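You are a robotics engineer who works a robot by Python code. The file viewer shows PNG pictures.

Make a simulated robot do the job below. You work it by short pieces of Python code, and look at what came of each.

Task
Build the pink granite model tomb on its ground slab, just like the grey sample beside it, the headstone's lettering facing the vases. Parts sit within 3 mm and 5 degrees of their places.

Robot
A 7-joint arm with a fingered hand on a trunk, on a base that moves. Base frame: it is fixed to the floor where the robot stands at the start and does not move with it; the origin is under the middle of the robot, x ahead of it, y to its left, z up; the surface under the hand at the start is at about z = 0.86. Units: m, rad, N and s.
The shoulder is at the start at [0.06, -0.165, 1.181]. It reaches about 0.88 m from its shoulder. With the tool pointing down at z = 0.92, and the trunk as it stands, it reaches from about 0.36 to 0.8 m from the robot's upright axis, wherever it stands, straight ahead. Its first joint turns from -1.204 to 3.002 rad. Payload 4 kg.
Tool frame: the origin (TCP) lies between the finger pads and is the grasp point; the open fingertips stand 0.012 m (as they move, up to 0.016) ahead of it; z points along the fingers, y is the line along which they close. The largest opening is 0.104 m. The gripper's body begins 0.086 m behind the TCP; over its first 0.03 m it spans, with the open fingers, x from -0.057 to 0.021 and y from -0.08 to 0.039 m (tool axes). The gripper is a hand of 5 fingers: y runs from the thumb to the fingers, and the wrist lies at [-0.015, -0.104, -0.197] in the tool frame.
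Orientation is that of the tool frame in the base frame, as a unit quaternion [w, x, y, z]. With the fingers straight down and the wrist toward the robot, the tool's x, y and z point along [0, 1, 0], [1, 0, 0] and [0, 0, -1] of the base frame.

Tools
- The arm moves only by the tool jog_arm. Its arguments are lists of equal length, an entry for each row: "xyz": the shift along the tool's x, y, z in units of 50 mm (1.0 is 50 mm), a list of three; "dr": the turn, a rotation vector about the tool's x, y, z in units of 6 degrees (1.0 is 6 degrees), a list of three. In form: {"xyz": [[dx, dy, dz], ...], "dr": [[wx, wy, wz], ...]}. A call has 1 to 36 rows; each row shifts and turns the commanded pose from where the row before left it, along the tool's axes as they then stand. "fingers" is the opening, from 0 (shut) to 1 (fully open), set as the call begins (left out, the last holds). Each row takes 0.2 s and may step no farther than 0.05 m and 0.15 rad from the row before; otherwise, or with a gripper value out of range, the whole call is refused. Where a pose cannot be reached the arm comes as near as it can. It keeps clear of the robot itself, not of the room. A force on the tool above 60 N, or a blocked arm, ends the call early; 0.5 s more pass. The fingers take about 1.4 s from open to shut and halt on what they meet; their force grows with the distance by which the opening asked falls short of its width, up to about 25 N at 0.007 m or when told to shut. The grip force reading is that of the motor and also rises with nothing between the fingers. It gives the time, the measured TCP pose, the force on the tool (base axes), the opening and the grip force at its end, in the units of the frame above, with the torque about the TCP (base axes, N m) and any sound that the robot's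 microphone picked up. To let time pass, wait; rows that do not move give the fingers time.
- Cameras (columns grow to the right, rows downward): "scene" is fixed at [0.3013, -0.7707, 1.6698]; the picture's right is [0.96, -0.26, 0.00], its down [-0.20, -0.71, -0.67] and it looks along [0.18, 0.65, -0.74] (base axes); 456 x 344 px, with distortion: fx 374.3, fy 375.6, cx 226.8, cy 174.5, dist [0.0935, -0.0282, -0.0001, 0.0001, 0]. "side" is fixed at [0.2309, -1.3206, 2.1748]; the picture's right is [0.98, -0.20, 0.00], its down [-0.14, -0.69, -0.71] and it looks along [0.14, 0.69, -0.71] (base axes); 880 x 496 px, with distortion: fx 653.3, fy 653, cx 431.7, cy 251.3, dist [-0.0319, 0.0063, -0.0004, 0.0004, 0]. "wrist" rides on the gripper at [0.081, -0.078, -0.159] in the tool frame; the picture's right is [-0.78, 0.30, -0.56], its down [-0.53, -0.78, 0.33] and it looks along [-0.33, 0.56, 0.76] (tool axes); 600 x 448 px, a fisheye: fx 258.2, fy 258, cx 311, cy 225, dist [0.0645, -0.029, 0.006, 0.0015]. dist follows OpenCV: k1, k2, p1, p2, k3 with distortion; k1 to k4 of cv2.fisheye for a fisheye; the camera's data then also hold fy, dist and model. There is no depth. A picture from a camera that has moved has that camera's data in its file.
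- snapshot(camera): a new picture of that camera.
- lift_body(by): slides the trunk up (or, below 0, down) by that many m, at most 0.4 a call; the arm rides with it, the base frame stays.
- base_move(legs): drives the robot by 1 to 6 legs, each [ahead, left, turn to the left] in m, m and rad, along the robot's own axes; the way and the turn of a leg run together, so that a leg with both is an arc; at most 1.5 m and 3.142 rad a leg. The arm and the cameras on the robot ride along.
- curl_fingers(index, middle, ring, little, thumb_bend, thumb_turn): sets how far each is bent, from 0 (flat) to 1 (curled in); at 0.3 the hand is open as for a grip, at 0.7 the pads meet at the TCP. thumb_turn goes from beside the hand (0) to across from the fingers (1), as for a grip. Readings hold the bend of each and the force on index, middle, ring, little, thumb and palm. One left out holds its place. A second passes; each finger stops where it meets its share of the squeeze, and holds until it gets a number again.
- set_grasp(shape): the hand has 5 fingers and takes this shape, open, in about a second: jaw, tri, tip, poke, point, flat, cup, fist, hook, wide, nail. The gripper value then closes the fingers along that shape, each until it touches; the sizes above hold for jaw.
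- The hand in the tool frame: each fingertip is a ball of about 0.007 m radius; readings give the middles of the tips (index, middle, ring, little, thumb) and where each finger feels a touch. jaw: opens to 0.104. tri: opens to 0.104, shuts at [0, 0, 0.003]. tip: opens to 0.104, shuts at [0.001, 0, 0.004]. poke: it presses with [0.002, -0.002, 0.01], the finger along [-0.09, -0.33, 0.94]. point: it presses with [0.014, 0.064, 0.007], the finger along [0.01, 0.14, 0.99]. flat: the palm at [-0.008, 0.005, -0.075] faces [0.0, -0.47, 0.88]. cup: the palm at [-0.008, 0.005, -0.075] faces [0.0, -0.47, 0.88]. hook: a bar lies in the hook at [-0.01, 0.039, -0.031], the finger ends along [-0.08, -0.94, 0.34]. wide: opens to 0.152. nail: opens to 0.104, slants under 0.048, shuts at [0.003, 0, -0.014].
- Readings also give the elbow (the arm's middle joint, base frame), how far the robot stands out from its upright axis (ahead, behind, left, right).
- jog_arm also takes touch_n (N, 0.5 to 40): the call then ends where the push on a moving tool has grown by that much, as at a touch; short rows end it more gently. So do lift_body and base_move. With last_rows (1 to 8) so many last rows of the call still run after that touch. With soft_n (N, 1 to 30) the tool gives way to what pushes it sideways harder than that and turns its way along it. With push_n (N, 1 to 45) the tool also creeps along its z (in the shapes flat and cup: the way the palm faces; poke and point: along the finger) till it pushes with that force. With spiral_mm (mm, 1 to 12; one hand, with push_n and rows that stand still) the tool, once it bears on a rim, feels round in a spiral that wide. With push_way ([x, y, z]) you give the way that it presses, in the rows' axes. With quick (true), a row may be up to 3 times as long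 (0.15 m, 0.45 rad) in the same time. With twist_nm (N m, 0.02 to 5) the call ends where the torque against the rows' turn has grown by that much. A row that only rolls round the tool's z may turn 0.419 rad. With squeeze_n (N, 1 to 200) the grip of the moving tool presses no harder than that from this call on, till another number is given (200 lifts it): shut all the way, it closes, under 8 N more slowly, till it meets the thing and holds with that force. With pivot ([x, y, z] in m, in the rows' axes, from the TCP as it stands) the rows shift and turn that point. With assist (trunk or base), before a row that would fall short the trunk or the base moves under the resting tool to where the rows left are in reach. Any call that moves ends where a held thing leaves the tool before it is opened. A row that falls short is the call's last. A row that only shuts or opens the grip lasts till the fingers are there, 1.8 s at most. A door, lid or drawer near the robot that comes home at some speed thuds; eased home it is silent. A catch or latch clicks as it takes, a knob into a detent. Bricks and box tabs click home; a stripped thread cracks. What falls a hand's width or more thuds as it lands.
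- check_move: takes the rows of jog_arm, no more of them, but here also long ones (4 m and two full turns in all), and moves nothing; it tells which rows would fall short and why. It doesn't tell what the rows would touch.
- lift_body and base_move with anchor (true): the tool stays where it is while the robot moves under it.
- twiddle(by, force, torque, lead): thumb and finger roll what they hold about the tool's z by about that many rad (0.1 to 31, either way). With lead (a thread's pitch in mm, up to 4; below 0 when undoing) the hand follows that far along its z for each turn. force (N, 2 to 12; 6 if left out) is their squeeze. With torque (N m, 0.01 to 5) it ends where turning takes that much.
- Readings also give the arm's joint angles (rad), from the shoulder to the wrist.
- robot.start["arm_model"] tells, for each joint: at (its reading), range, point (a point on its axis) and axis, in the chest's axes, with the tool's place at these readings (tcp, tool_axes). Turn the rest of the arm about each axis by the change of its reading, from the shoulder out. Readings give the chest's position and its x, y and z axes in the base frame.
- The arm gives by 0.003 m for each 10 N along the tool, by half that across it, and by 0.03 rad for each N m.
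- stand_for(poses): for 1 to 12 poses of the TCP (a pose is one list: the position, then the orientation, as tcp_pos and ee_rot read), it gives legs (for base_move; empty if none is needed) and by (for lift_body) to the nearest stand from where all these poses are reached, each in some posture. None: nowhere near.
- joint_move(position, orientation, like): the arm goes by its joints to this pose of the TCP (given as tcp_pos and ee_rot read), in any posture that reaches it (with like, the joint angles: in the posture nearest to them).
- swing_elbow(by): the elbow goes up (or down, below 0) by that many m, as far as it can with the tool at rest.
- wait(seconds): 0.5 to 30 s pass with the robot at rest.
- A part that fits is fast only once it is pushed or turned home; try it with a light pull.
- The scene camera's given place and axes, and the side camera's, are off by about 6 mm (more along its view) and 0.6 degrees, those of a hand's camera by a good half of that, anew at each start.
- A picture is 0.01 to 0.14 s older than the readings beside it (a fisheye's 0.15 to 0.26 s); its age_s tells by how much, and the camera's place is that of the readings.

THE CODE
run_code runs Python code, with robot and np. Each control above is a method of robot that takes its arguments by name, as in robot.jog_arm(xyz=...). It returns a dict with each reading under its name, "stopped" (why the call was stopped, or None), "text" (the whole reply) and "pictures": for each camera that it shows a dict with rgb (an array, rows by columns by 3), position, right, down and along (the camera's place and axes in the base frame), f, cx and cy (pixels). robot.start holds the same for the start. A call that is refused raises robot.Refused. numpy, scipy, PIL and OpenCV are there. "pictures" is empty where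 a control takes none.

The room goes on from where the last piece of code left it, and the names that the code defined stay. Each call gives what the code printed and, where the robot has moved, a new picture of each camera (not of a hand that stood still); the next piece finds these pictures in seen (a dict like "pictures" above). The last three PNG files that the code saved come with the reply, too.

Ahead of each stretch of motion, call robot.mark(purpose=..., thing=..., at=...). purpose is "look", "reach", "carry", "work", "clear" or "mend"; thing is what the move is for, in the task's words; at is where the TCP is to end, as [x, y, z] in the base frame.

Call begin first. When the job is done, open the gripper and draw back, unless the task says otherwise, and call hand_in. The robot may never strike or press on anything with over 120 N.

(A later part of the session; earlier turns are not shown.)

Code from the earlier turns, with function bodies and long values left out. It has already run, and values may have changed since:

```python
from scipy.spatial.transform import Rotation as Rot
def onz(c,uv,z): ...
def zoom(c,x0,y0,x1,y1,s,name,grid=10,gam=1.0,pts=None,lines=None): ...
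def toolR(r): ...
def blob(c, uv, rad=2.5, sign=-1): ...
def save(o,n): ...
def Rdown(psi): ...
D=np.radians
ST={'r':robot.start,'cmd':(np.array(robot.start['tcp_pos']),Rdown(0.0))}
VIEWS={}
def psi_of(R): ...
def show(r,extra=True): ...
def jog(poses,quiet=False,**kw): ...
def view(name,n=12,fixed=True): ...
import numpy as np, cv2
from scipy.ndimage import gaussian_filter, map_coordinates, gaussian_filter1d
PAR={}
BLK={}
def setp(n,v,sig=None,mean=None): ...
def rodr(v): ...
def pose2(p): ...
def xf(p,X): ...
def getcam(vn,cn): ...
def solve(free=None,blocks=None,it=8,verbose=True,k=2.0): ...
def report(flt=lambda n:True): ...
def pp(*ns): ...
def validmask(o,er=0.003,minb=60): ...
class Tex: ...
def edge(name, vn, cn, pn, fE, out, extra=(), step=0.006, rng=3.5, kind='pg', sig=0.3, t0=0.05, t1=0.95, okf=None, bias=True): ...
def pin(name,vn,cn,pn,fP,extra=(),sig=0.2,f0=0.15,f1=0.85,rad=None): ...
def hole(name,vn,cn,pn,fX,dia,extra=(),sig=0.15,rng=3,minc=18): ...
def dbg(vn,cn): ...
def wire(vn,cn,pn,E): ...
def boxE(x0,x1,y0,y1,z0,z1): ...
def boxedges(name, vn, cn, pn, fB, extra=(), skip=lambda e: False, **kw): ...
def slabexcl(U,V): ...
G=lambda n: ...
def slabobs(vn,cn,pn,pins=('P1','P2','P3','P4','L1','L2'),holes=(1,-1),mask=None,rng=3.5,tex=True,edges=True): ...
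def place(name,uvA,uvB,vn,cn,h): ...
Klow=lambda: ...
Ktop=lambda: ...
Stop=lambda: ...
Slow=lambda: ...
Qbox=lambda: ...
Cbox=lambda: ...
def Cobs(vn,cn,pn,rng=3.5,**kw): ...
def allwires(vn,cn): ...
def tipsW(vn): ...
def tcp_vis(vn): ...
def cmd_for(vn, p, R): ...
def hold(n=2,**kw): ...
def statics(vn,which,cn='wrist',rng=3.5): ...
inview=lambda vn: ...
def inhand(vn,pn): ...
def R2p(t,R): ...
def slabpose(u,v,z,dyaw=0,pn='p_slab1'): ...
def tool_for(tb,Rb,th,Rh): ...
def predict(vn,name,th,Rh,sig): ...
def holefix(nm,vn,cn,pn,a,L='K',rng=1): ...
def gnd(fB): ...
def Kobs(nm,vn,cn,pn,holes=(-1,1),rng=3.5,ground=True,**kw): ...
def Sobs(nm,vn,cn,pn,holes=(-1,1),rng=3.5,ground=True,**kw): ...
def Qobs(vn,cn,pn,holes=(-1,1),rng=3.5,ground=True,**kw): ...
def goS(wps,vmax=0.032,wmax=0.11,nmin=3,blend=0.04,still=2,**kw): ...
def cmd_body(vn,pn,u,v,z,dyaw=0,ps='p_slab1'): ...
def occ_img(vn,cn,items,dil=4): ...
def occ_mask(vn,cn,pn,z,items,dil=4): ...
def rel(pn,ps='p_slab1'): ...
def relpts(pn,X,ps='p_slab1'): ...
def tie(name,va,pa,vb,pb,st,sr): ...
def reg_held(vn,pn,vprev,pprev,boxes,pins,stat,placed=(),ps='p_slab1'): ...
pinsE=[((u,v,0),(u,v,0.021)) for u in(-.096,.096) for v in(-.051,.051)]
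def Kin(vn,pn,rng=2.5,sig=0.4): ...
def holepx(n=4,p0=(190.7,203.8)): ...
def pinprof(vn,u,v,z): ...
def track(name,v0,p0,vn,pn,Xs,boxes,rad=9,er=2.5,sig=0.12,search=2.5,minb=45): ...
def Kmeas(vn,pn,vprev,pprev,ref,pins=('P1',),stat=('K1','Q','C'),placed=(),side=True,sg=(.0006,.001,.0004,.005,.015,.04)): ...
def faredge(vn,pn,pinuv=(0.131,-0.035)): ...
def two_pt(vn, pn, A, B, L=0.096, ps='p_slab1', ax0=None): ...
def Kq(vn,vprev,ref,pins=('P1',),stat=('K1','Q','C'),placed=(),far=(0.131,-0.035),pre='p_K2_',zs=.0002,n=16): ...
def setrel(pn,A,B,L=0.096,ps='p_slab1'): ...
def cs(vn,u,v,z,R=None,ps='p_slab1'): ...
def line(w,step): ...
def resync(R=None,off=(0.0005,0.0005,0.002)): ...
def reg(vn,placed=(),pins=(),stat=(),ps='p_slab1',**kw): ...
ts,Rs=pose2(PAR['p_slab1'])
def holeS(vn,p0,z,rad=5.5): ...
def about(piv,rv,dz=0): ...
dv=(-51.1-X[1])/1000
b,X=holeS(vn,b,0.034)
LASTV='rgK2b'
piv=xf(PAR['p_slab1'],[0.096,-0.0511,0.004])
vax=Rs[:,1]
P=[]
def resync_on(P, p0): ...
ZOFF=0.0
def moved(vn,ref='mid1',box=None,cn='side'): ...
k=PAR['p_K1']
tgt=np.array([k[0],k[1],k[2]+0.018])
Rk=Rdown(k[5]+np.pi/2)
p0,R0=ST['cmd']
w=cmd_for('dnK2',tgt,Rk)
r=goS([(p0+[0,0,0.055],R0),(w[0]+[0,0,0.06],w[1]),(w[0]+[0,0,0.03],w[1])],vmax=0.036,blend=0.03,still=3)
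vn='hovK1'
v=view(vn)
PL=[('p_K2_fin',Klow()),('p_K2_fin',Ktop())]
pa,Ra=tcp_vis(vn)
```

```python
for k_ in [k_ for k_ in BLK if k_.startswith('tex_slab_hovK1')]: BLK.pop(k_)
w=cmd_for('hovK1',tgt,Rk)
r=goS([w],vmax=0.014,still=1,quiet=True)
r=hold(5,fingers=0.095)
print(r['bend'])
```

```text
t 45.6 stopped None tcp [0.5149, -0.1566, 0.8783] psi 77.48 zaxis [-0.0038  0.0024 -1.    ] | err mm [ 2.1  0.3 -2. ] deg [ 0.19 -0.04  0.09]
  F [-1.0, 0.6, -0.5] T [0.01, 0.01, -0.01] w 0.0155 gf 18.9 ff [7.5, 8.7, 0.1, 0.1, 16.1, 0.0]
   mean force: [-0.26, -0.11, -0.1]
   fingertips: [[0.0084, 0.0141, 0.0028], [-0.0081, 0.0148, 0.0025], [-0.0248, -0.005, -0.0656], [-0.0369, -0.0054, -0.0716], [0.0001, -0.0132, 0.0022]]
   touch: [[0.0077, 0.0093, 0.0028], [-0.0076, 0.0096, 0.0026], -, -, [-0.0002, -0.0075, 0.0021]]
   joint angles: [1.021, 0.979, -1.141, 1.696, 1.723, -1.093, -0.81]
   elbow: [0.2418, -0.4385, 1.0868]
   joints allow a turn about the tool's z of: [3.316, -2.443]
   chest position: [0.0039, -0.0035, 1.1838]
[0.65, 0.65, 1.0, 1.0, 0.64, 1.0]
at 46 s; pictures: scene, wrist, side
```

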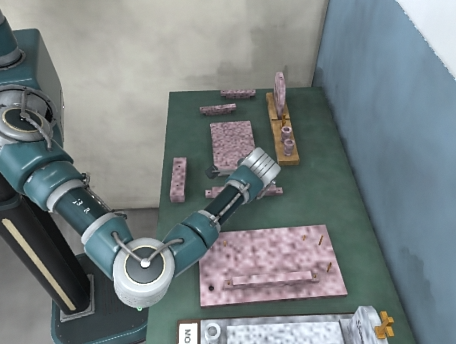

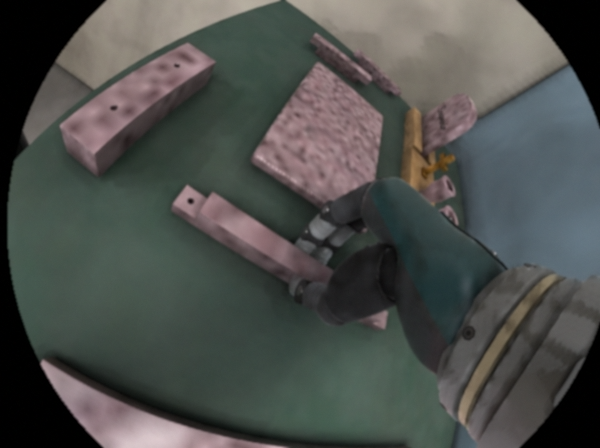

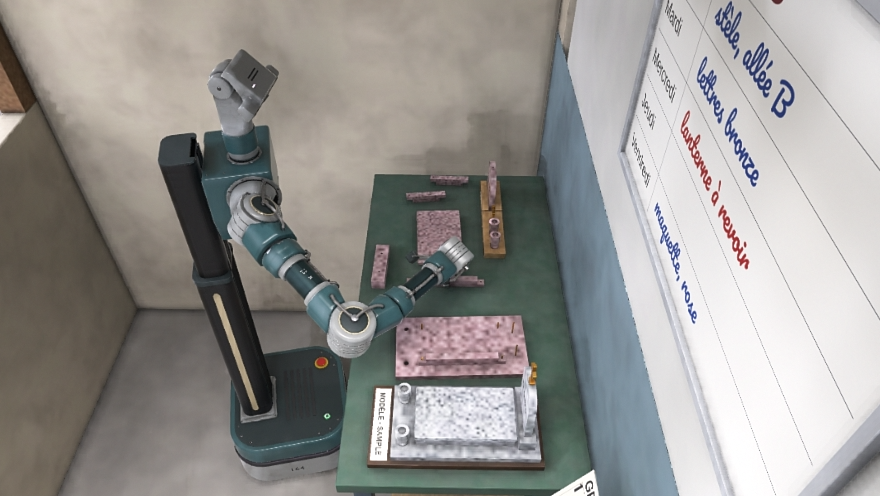

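```python
vn='grK1'; v=view(vn); pn='p_K2_grK1'
setp(pn,PAR['p_K1'],[.003,.003,.0002,1e-3,1e-3,.05])
for itr in range(2):
    print(statics(vn,['Q','C','S1','S2']),Kobs('K2',vn,'wrist',pn,(-1,))); solve(free=['d_'+vn,pn],blocks=inview(vn))
t,R=inhand(vn,pn); print('inhand',(t*1000).round(2),np.degrees([R[1,0],R[2,0],R[2,1]]).round(2))
pf=xf(PAR['p_slab1'],[0,0.0511,0.018])
robot.mark(purpose='carry',thing='second long kerb',at=[float(a) for a in pf])
p0,R0=ST['cmd']
w2=cmd_body(vn,pn,-0.002,0.0511,0.052); w3=cmd_body(vn,pn,0,0.0511,0.029)
r=goS([(p0+[0,0,0.066],R0),w2,w3],vmax=0.028,blend=0.025,still=5)
Kq('ovK1','grK1','grK1',pins=('P3',)[:0],stat=('Q','C'),placed=PL,far=None,zs=0.0004)
vn='ovK1';pn='p_K2_ovK1'
zoom(VIEWS[vn]['wrist'],150,170,410,345,5,'a.png',grid=20,lines=wire(vn,'wrist',pn,boxE(*Klow())+boxE(*Ktop()))+wire(vn,'wrist','p_slab1',pinsE))
save(np.vstack([zoom(VIEWS[vn]['side'],410,305,520,340,12,None,lines=wire(vn,'side',pn,boxE(*Klow())+boxE(*Ktop()))),zoom(VIEWS[vn]['scene'],210,220,320,260,12,None,lines=wire(vn,'scene',pn,boxE(*Klow())+boxE(*Ktop())))]),'b.png')
```

```text
grK1 cam in tool [ 0.0814 -0.076  -0.1592]
[(63, [True, True]), 67, (35, []), (14, [])] (55, [True])
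cost 127 it 8 N 12
[(62, [True, True]), 67, (34, []), (14, [])] (58, [True])
cost 112 it 6 N 12
inhand [ 1.62  2.36 18.07] [-0.36 -0.17  0.03]
t 49.2 stopped None tcp [0.5136, -0.3255, 0.9231] psi 79.90 zaxis [-0.0043 -0.0036 -1.    ] | err mm [ 0.7  0.8 -1.5] deg [-0.18  0.01 -0.15]
  F [0.6, -0.6, -3.0] T [0.0, 0.02, -0.01] w 0.0155 gf 19.1 ff [7.4, 9.1, 0.0, 0.1, 16.5, 0.0]
   mean force: [0.03, 0.08, -2.36]
   fingertips: [[0.0095, 0.014, 0.0026], [-0.009, 0.0142, 0.0029], [-0.0259, -0.0034, -0.0661], [-0.0371, -0.004, -0.071], [0.0001, -0.0132, 0.0022]]
   touch: [[0.0089, 0.0104, 0.0036], [-0.009, 0.0088, 0.003], -, -, [-0.0004, -0.0089, 0.0021]]
   joint angles: [1.059, 1.18, -1.044, 1.442, 1.979, -1.367, -1.241]
   elbow: [0.19, -0.4693, 1.121]
   joints allow a turn about the tool's z of: [3.84, -1.92]
   chest position: [0.0028, -0.0041, 1.1829]
ovK1 cam in tool [ 0.0804 -0.0775 -0.1605]
(68, 61, 0)
d_ovK1 mm [-0.45  0.62 -0.09] deg [ 0.038  0.09  -0.083] +- [0.1  0.06 0.04] [0.012 0.022 0.01 ]
hole px [190.76 201.58] far None {'hole_K2h-1_wrist': [-0.1, -0.7], 'trk_K20_wrist': [0.9, -0.2], 'trk_K21_wrist': [-0.6, 0.6], 'trk_K22_wrist': [-2.1, -1.7], 'trk_K23_wrist': [2.3, -0.9], 'hole_K2h-1_side': [1.6, -2.9], 'hole_K2h1_side': [-0.2, 0.2]}
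FIT [[-95.91, 51.13, 29.42], [0.09, 50.93, 28.85], [96.09, 50.73, 28.28]] [-0.22  0.34 -0.12]
inhand [ 1.02  1.99 18.17] [-0.37  0.03  0.05]
tcp-cmd [ 0.97  0.89 -0.46] [-0.07  0.09 -0.11]
at 49 s; pictures: scene, wrist, side, a.png, b.png
```

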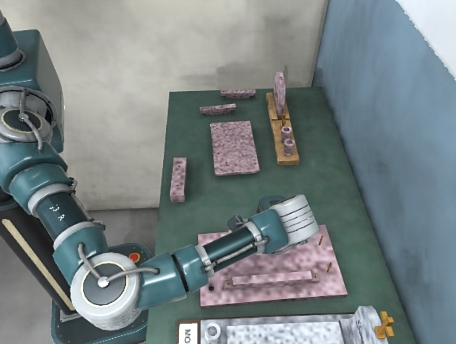

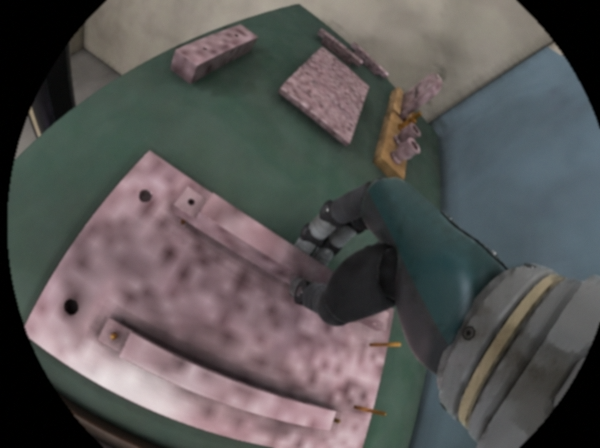

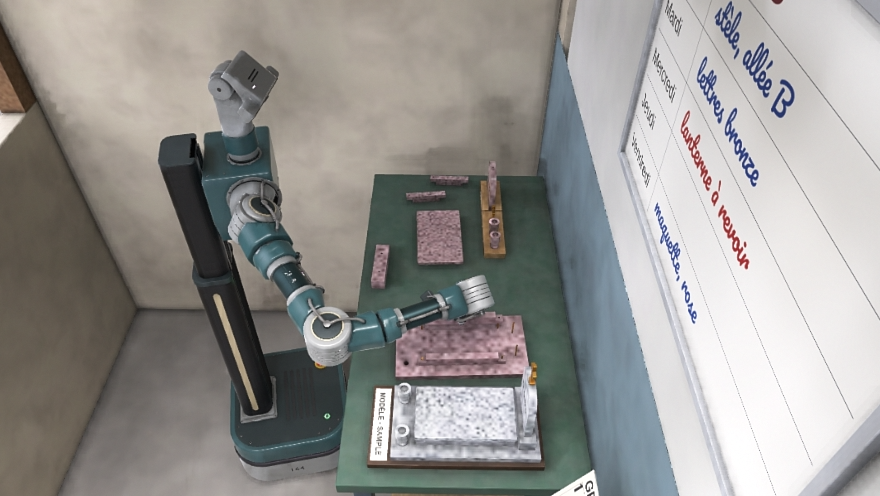

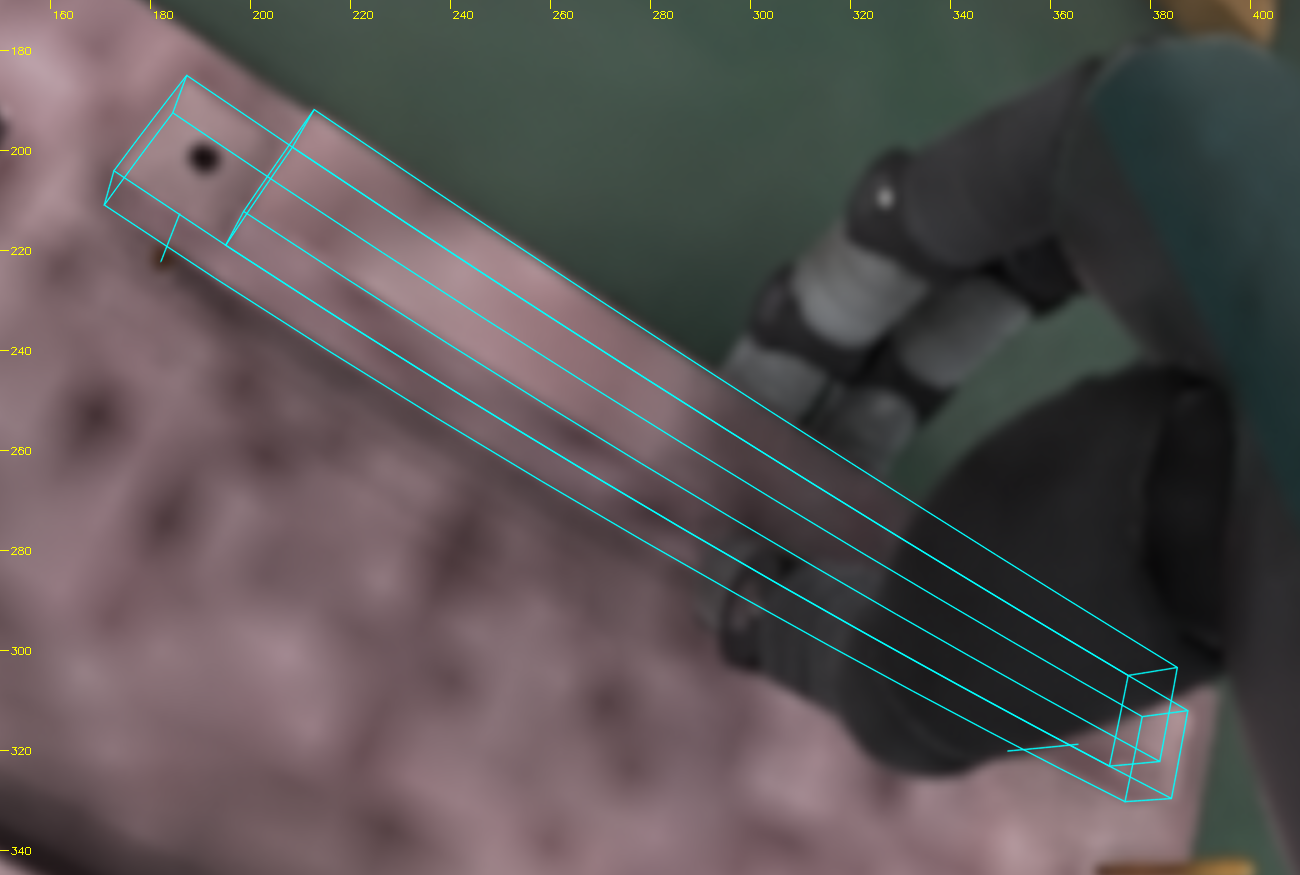

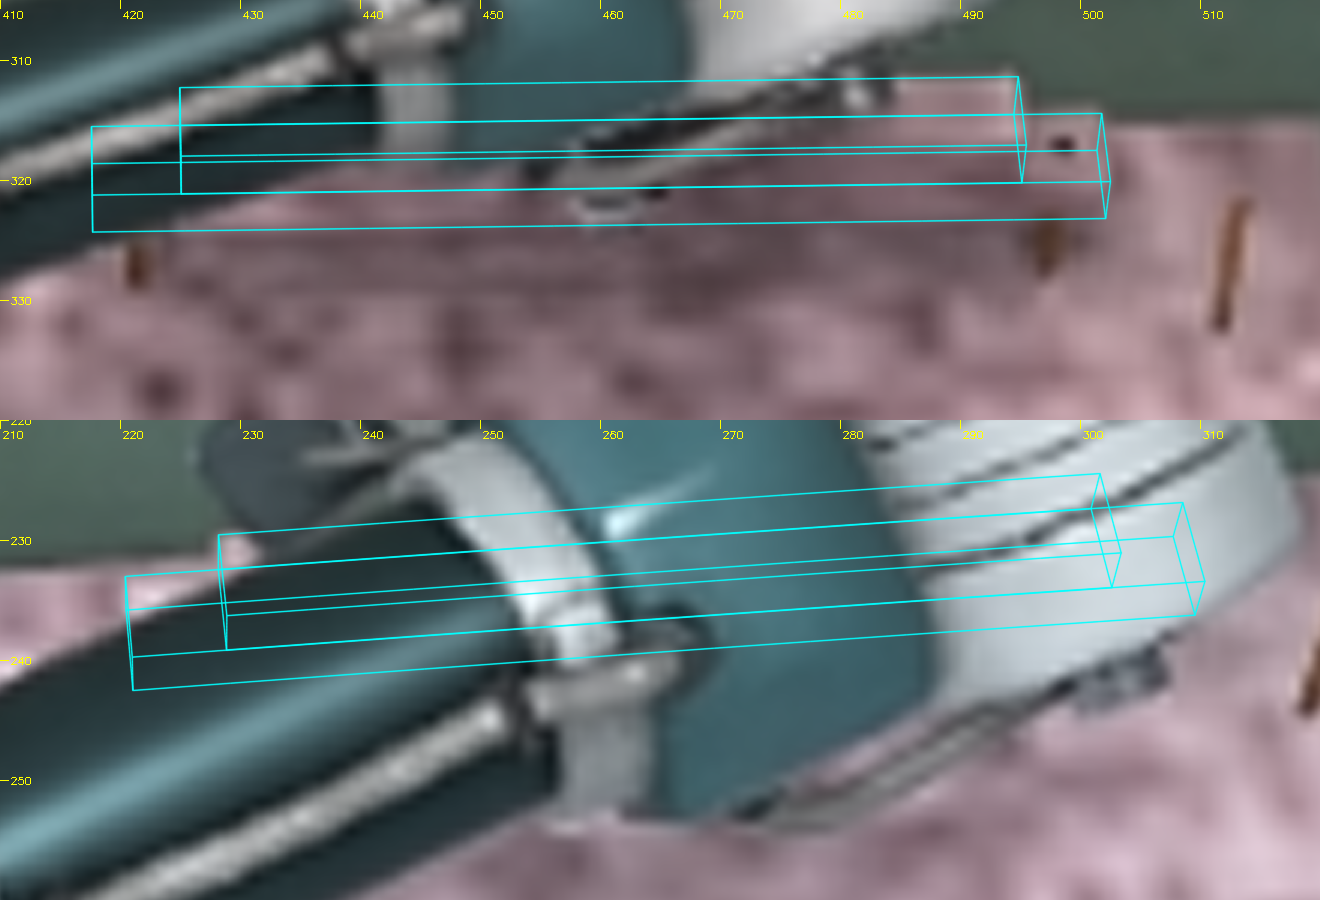

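```python
def trunk(by,**kw):
    z0=ST['r']['tcp_pos'][2]; r=robot.lift_body(by=by,**kw); ST['r']=r
    dz=by if not r['stopped'] else r['tcp_pos'][2]-z0
    ST['cmd']=(ST['cmd'][0]+[0,0,dz],ST['cmd'][1]); show(r); return r
r=trunk(-0.030,touch_n=3.5)
r=robot.wait(seconds=0.5); ST['r']=r; show(r,False)
vn='dnK1'; v=view(vn)
setrel('p_K1_fin',(-96,51.1,0),(96,51.1,0))
PL2=PL+[('p_K1_fin',Klow()),('p_K1_fin',Ktop())]
reg(vn,PL2,(),('Q','C'))
zoom(v['wrist'],150,170,410,345,5,'a.png',grid=20,lines=wire(vn,'wrist','p_slab1',pinsE)+wire(vn,'wrist','p_K1_fin',boxE(*Klow())+boxE(*Ktop())))
save(zoom(v['side'],410,305,520,340,12,None,lines=wire(vn,'side','p_K1_fin',boxE(*Klow())+boxE(*Ktop()))),'b.png')
```

```text
t 51.8 stopped the force on the tool changed by as much as was asked; the commanded pose is now the measured one tcp [0.5137, -0.3242, 0.8945] psi 79.90 zaxis [-0.0043 -0.0036 -1.    ] | err mm [ 0.8  2.1 -1.5] deg [-0.18  0.01 -0.15]
  F [0.4, 0.6, -1.4] T [0.01, -0.05, 0.02] w 0.0155 gf 18.6 ff [7.7, 9.0, 0.1, 0.0, 16.7, 0.0]
   fingertips: [[0.0095, 0.014, 0.0026], [-0.009, 0.0142, 0.0029], [-0.0259, -0.0034, -0.0661], [-0.0371, -0.004, -0.071], [0.0003, -0.0141, 0.0019]]
   touch: [[0.0083, 0.0095, 0.0027], [-0.0094, 0.0081, 0.0031], -, -, [-0.0004, -0.0089, 0.0018]]
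   joint angles: [1.094, 1.187, -1.087, 1.442, 1.997, -1.358, -1.244]
   elbow: [0.1921, -0.474, 1.096]
   chest position: [0.0022, -0.0041, 1.1526]
   stopped: the force on the tool changed by as much as was asked; the commanded pose is now the measured one
t 52.3 stopped None tcp [0.5137, -0.3242, 0.8944] psi 79.90 zaxis [-0.0043 -0.0036 -1.    ] | err mm [ 0.8  2.1 -1.6] deg [-0.18  0.01 -0.15]
  F [-0.2, -0.8, -0.9] T [-0.03, -0.02, 0.01] w 0.0155 gf 19.3 ff [7.6, 8.9, 0.0, 0.1, 16.8, 0.0]
dnK1 cam in tool [ 0.08   -0.0787 -0.1599]
(59, 46, 0)
d_dnK1 mm [-0.3   0.14 -0.58] deg [ 0.093  0.141 -0.102] +- [0.1  0.05 0.03] [0.013 0.022 0.01 ]
tcp in slab [ 1.  49.2 18.3]
at 52 s; pictures: scene, wrist, side, a.png, b.png
```

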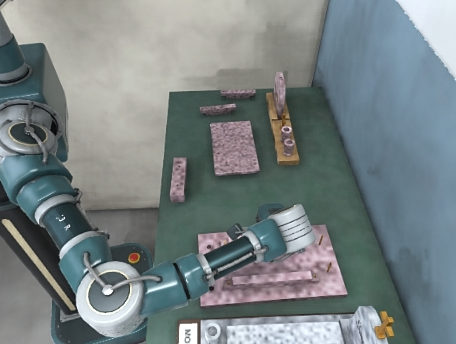

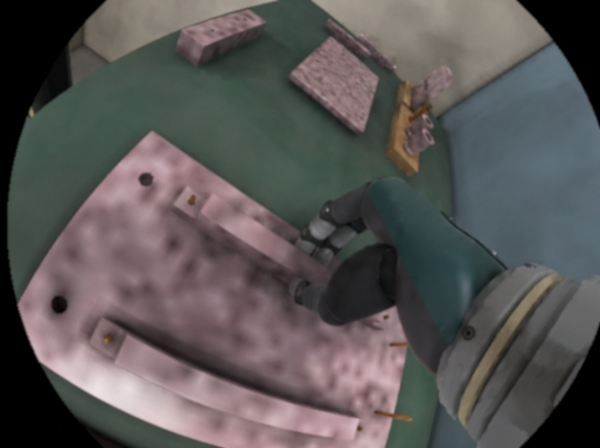

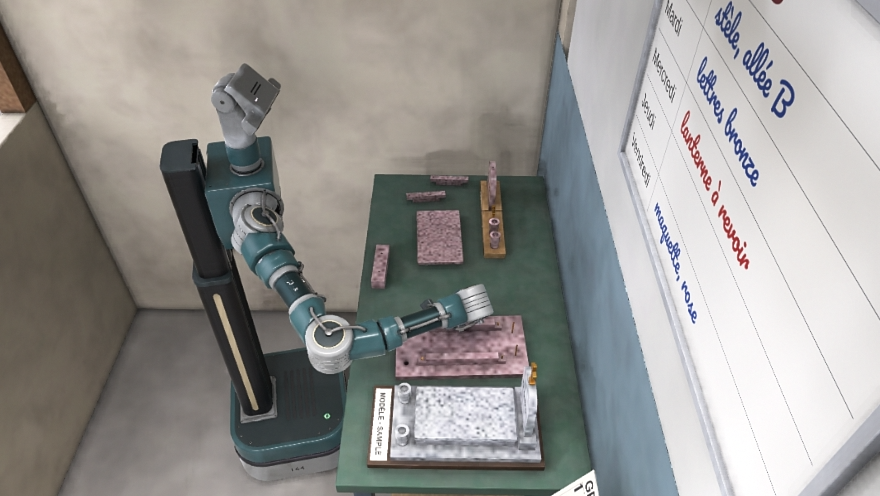

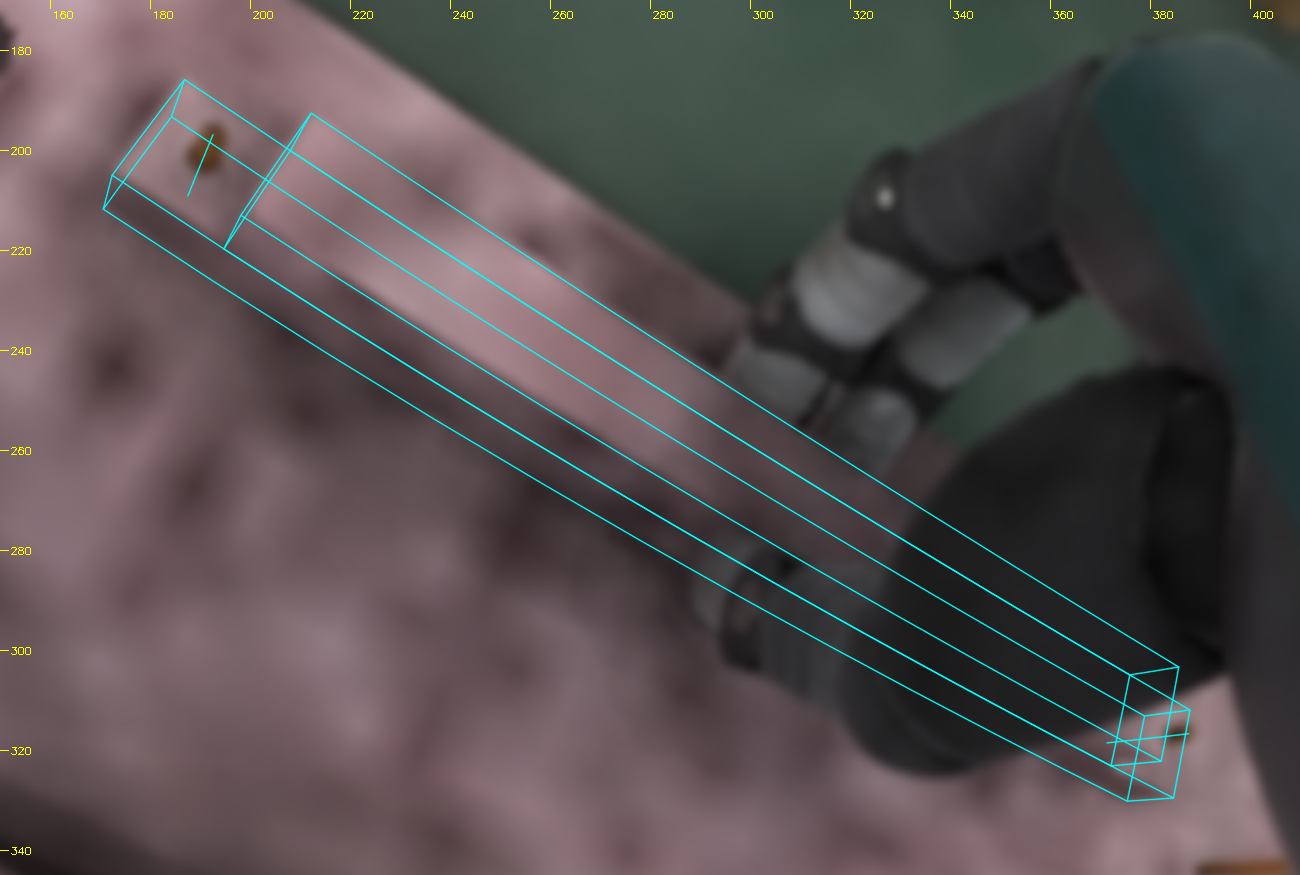

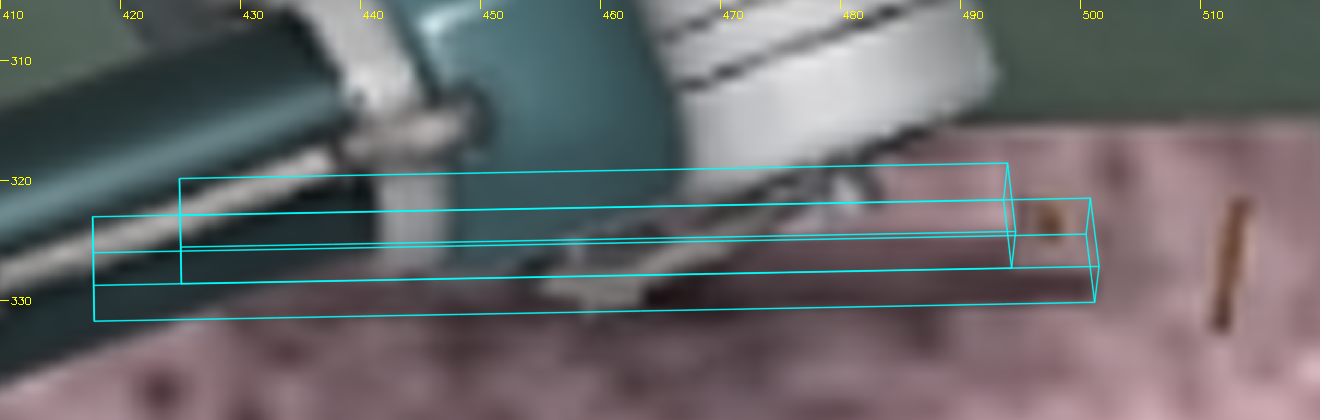

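```python
print('wall base',onz(getcam('start','side'),(240,309),0.0),onz(getcam('start','scene'),(130,209),0.0), 'blue wall',onz(getcam('start','side'),(545,178),0.8616))
ST['cmd']=(np.array(ST['r']['tcp_pos']),toolR(ST['r'])); VIEWS['dnK1']['cmd']=ST['cmd']
k=PAR['p_S1']; tgt=np.array([k[0],k[1],k[2]+0.018]); Rk=Rdown(k[5]+np.pi/2); pp('p_S1','p_S2')
p0,R0=ST['cmd']
robot.mark(purpose='clear',thing='second long kerb',at=[float(a) for a in p0+[0,0,0.05]])
r=hold(2,fingers=0.36,quiet=True)
robot.mark(purpose='reach',thing='short kerb',at=[float(a) for a in tgt])
w=cmd_for('dnK1',tgt,Rk)
r=goS([(p0+[0,0,0.06],R0),(w[0]+[0,0,0.07],w[1]),(w[0]+[0,0,0.034],w[1])],vmax=0.042,blend=0.035,still=4)
vn='hovS1'; v=view(vn)
zoom(v['wrist'],100,100,460,400,3.5,'a.png',grid=20,lines=allwires(vn,'wrist'))
zoom(v['wrist'],340,40,600,300,4.5,'b.png',grid=20)
```

```text
wall base [-0.20899691  0.64745165  0.        ] [0.10655562 0.56597608 0.        ] blue wall [0.9303378 0.2323144 0.8616   ]
p_S1 mm [531.32 205.32 861.4 ] deg [ 0.     0.    -6.354] +- [1.53 1.08 1.23] [0.006 0.006 0.235]
p_S2 mm [620.15 270.12 861.4 ] deg [  0.     -0.    -14.168] +- [1.63 1.15 1.23] [0.006 0.006 0.363]
t 58.6 stopped None tcp [0.5302, 0.2066, 0.9125] psi 83.58 zaxis [-2.e-04 -4.e-03 -1.e+00] | err mm [-1.1  0.4  0.2] deg [-0.11  0.12 -0.01]
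  F [0.0, 0.4, 0.2] T [0.0, 0.0, 0.0] w 0.0376 gf 0.0 ff [0.0, 0.0, 0.1, 0.0, 0.1, 0.0]
   mean force: [0.11, -0.01, -0.17]
   fingertips: [[0.0088, 0.025, 0.0047], [-0.0086, 0.0246, 0.004], [-0.0258, -0.0079, -0.0556], [-0.0372, -0.0084, -0.062], [0.0007, -0.0262, 0.0034]]
   joint angles: [1.323, 0.11, -1.333, 1.335, 1.466, -1.096, -0.316]
   elbow: [0.391, -0.1844, 1.0725]
   joints allow a turn about the tool's z of: [2.443, -1.047]
   chest position: [0.003, -0.0001, 1.1506]
hovS1 cam in tool [ 0.0802 -0.0768 -0.1593]
at 59 s; pictures: scene, wrist, side, a.png, b.png
```

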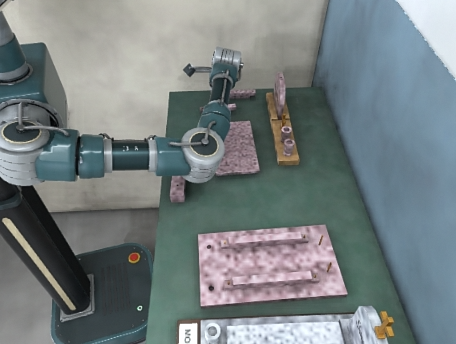

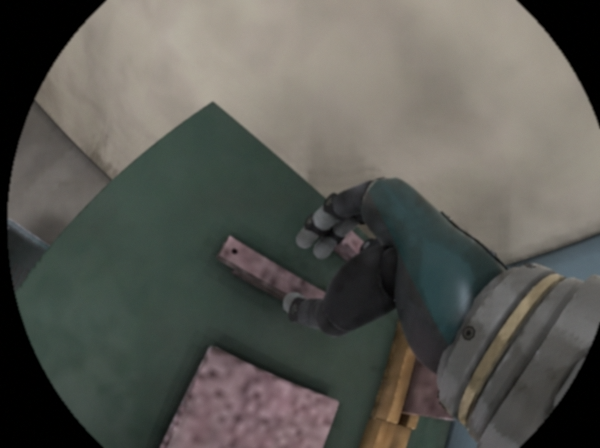

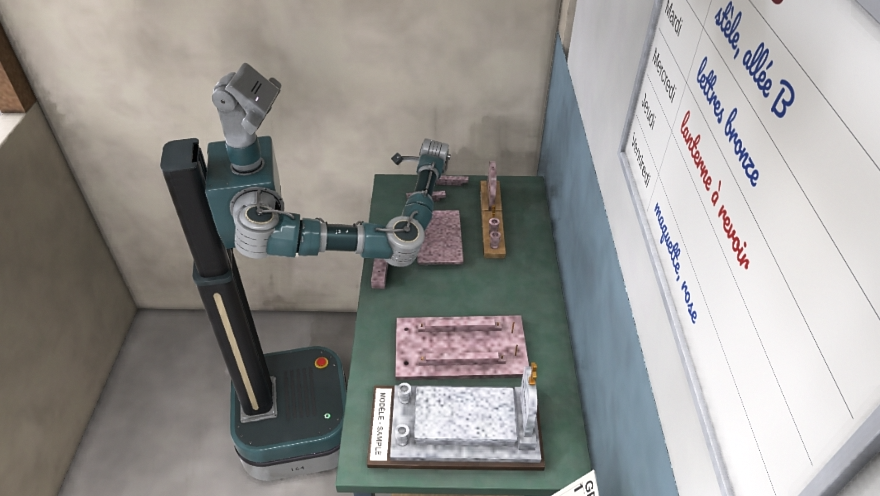

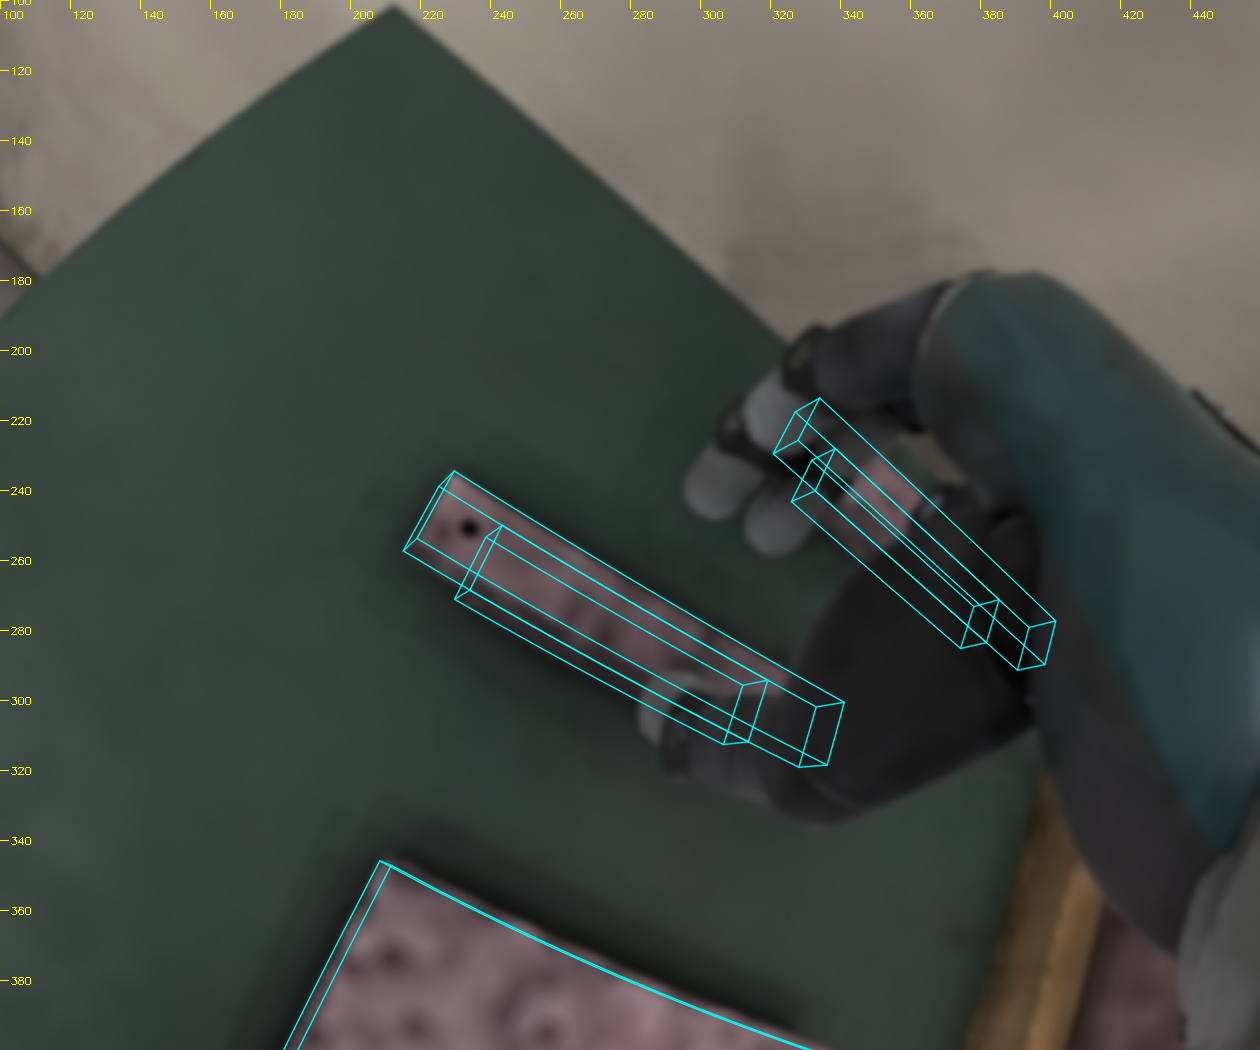

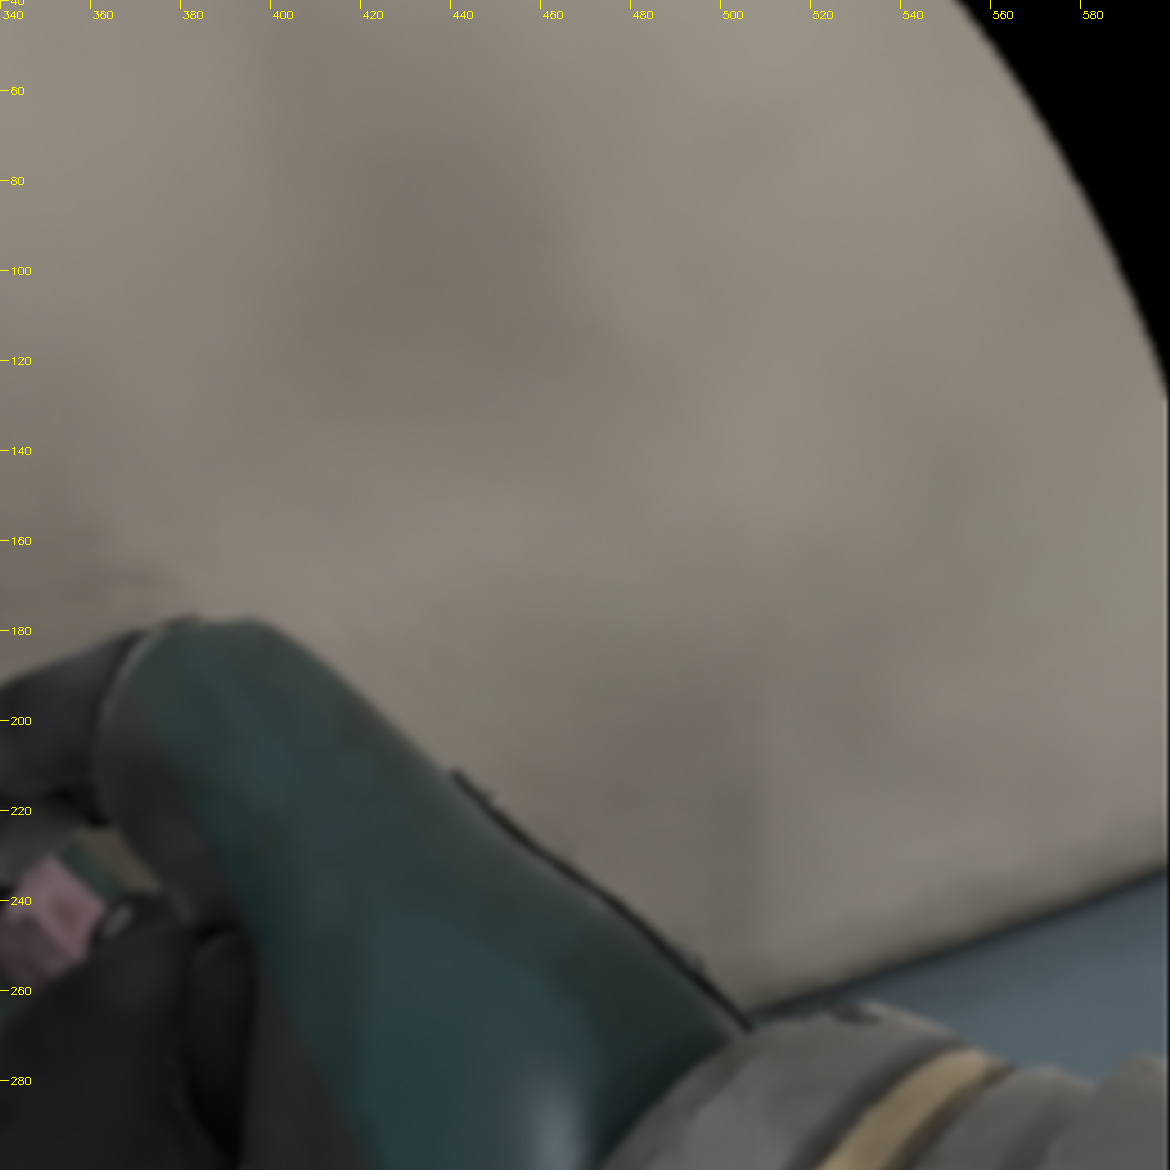

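```python
vn='hovS1'
for itr in range(2):
    print(Cobs(vn,'wrist','p_C'),Sobs('S1',vn,'wrist','p_S1',(-1,)),Sobs('S2',vn,'wrist','p_S2',())); solve(free=['d_'+vn,'p_S1','p_S2'],it=4)
pp('d_'+vn,'p_S1','p_S2')
k=PAR['p_S1']; tgt=np.array([k[0],k[1],k[2]+0.0185]); Rk=Rdown(k[5]+np.pi/2)
w=cmd_for(vn,tgt,Rk)
r=goS([w],vmax=0.014,still=1,quiet=True)
r=hold(5,fingers=0.095)
vn='grS1'; v=view(vn); pn='p_S_grS1'
setp(pn,PAR['p_S1'],[.002,.002,.0002,1e-3,1e-3,.05])
for itr in range(2):
    print(Cobs(vn,'wrist','p_C'),Sobs('S2',vn,'wrist','p_S2',()),Sobs('S',vn,'wrist',pn,(-1,))); solve(free=['d_'+vn,pn],blocks=inview(vn))
def ih(vn,pn):
    t,R=inhand(vn,pn); print('inhand',(t*1000).round(2),np.degrees([R[1,0],R[2,0],R[2,1]]).round(2))
ih(vn,pn)
pf=xf(PAR['p_slab1'],[0.096,0,0.018])
robot.mark(purpose='carry',thing='short kerb',at=[float(a) for a in pf])
r=trunk(0.032)
r=robot.wait(seconds=0.5); ST['r']=r; show(r,False)
vn='upS1'; v=view(vn); pn='p_S_upS1'
for itr in range(2):
    print(Cobs(vn,'wrist','p_C'),Sobs('S2',vn,'wrist','p_S2',())); solve(free=['d_'+vn],blocks=inview(vn))
predict(vn,pn,*inhand('grS1','p_S_grS1'),[.001,.001,.0003,.005,.01,.03])
for itr in range(2):
    print(Sobs('S',vn,'wrist',pn,(-1,),ground=False)); solve(free=[pn],blocks=inview(vn))
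ih(vn,pn); report(lambda n:inview(vn)(n) and n.split('_')[1][:2] in('Su','Sl','Sh'))
save(np.vstack([zoom(VIEWS[q]['wrist'],200,210,400,340,6,None,grid=20,pts=dbg(q,'wrist'),lines=wire(q,'wrist','p_S_'+q,boxE(*Slow())+boxE(*Stop()))) for q in('grS1','upS1')]),'a.png')
```

```text
30 (38, [True]) (10, [])
cost 229 it 4 N 18
31 (37, [True]) (10, [])
cost 237 it 4 N 18
d_hovS1 mm [ 0.64  0.12 -2.2 ] deg [ 0.124 -0.066  0.29 ] +- [0.37 0.3  0.24] [0.075 0.085 0.062]
p_S1 mm [531.29 204.93 861.42] deg [ 0.000e+00  1.000e-03 -6.346e+00] +- [0.09 0.09 0.02] [0.006 0.006 0.098]
p_S2 mm [620.28 270.12 861.4 ] deg [  0.     -0.    -14.499] +- [0.16 0.15 0.02] [0.006 0.006 0.27 ]
t 62.0 stopped None tcp [0.5317, 0.2039, 0.8777] psi 83.58 zaxis [-0.0018  0.0041 -1.    ] | err mm [-0.7 -0.5 -0. ] deg [ 0.17  0.43 -0.1 ]
  F [0.4, -0.6, -0.2] T [-0.01, 0.0, -0.02] w 0.0146 gf 17.7 ff [6.8, 6.4, 0.1, 0.0, 13.2, 0.0]
   mean force: [-0.13, -0.06, 0.07]
   fingertips: [[0.0079, 0.0131, 0.0029], [-0.0088, 0.0141, 0.0027], [-0.0252, -0.0047, -0.0652], [-0.0373, -0.0058, -0.0698], [0.0003, -0.0137, 0.002]]
   touch: [[0.0079, 0.0094, 0.0027], [-0.0095, 0.0091, 0.0027], -, -, [0.0003, -0.009, 0.0018]]
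   joint angles: [1.269, 0.122, -1.365, 1.326, 1.445, -1.037, -0.351]
   elbow: [0.3823, -0.1897, 1.055]
   joints allow a turn about the tool's z of: [2.443, -1.047]
   chest position: [0.005, -0.0013, 1.1531]
grS1 cam in tool [ 0.082  -0.0788 -0.1599]
28 (3, []) (25, [True])
cost 48 it 8 N 12
28 (3, []) (25, [True])
cost 47 it 7 N 12
inhand [-0.6   1.84 17.97] [ 0.8  -0.01  0.36]
t 63.1 stopped None tcp [0.5314, 0.2038, 0.9094] psi 83.58 zaxis [-0.0018  0.0041 -1.    ] | err mm [-1.  -0.6 -0.3] deg [ 0.17  0.43 -0.1 ]
  F [0.9, -0.3, -0.1] T [0.01, 0.02, 0.02] w 0.0144 gf 15.0 ff [7.0, 5.9, 0.0, 0.1, 12.8, 0.1]
   fingertips: [[0.0088, 0.0128, 0.0043], [-0.008, 0.0146, 0.0032], [-0.0249, -0.0038, -0.0655], [-0.0373, -0.0058, -0.0698], [0.0009, -0.0149, 0.0016]]
   touch: [[0.0097, 0.0084, 0.0038], [-0.0087, 0.0089, 0.0031], -, -, [-0.0004, -0.009, 0.0027]]
   joint angles: [1.278, 0.124, -1.374, 1.326, 1.456, -1.031, -0.349]
   elbow: [0.384, -0.1886, 1.0899]
   chest position: [0.0042, -0.0013, 1.1834]
t 63.6 stopped None tcp [0.5313, 0.2029, 0.9095] psi 83.58 zaxis [-0.0018  0.0041 -1.    ] | err mm [-1.1 -1.5 -0.2] deg [ 0.17  0.43 -0.1 ]
  F [-0.3, -0.7, -1.9] T [-0.01, 0.0, 0.02] w 0.0148 gf 17.8 ff [8.3, 6.1, 0.0, 0.1, 14.3, 0.1]
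upS1 cam in tool [ 0.0808 -0.0775 -0.1598]
31 (8, [])
cost 51 it 7 N 6
31 (8, [])
cost 50 it 4 N 6
(26, [True])
cost 8 it 6 N 6
(26, [True])
cost 7 it 4 N 6
inhand [-0.44  1.43 17.89] [ 0.65 -0.18  0.48]
  edge_Supy0z0_upS1_wrist            n=  3 rms=0.30 med=0.30 mean=-0.27
  edge_Supy1z1_upS1_wrist            n=  9 rms=0.27 med=0.18 mean=-0.18
  edge_Supx0z0_upS1_wrist            n=  2 rms=1.19 med=1.14 mean=1.14
  edge_Supx0y1_upS1_wrist            n=  2 rms=0.88 med=0.72 mean=-0.50
  edge_Sloy0z0_upS1_wrist            n=  9 rms=0.54 med=0.38 mean=-0.15
  edge_Slox0z0_upS1_wrist            n=  1 rms=0.19 med=0.19 mean=-0.19
  hole_Sh-1_upS1_wrist               n=  2 rms=0.30 med=0.30 mean=0.30
at 64 s; pictures: scene, wrist, side, a.png
```

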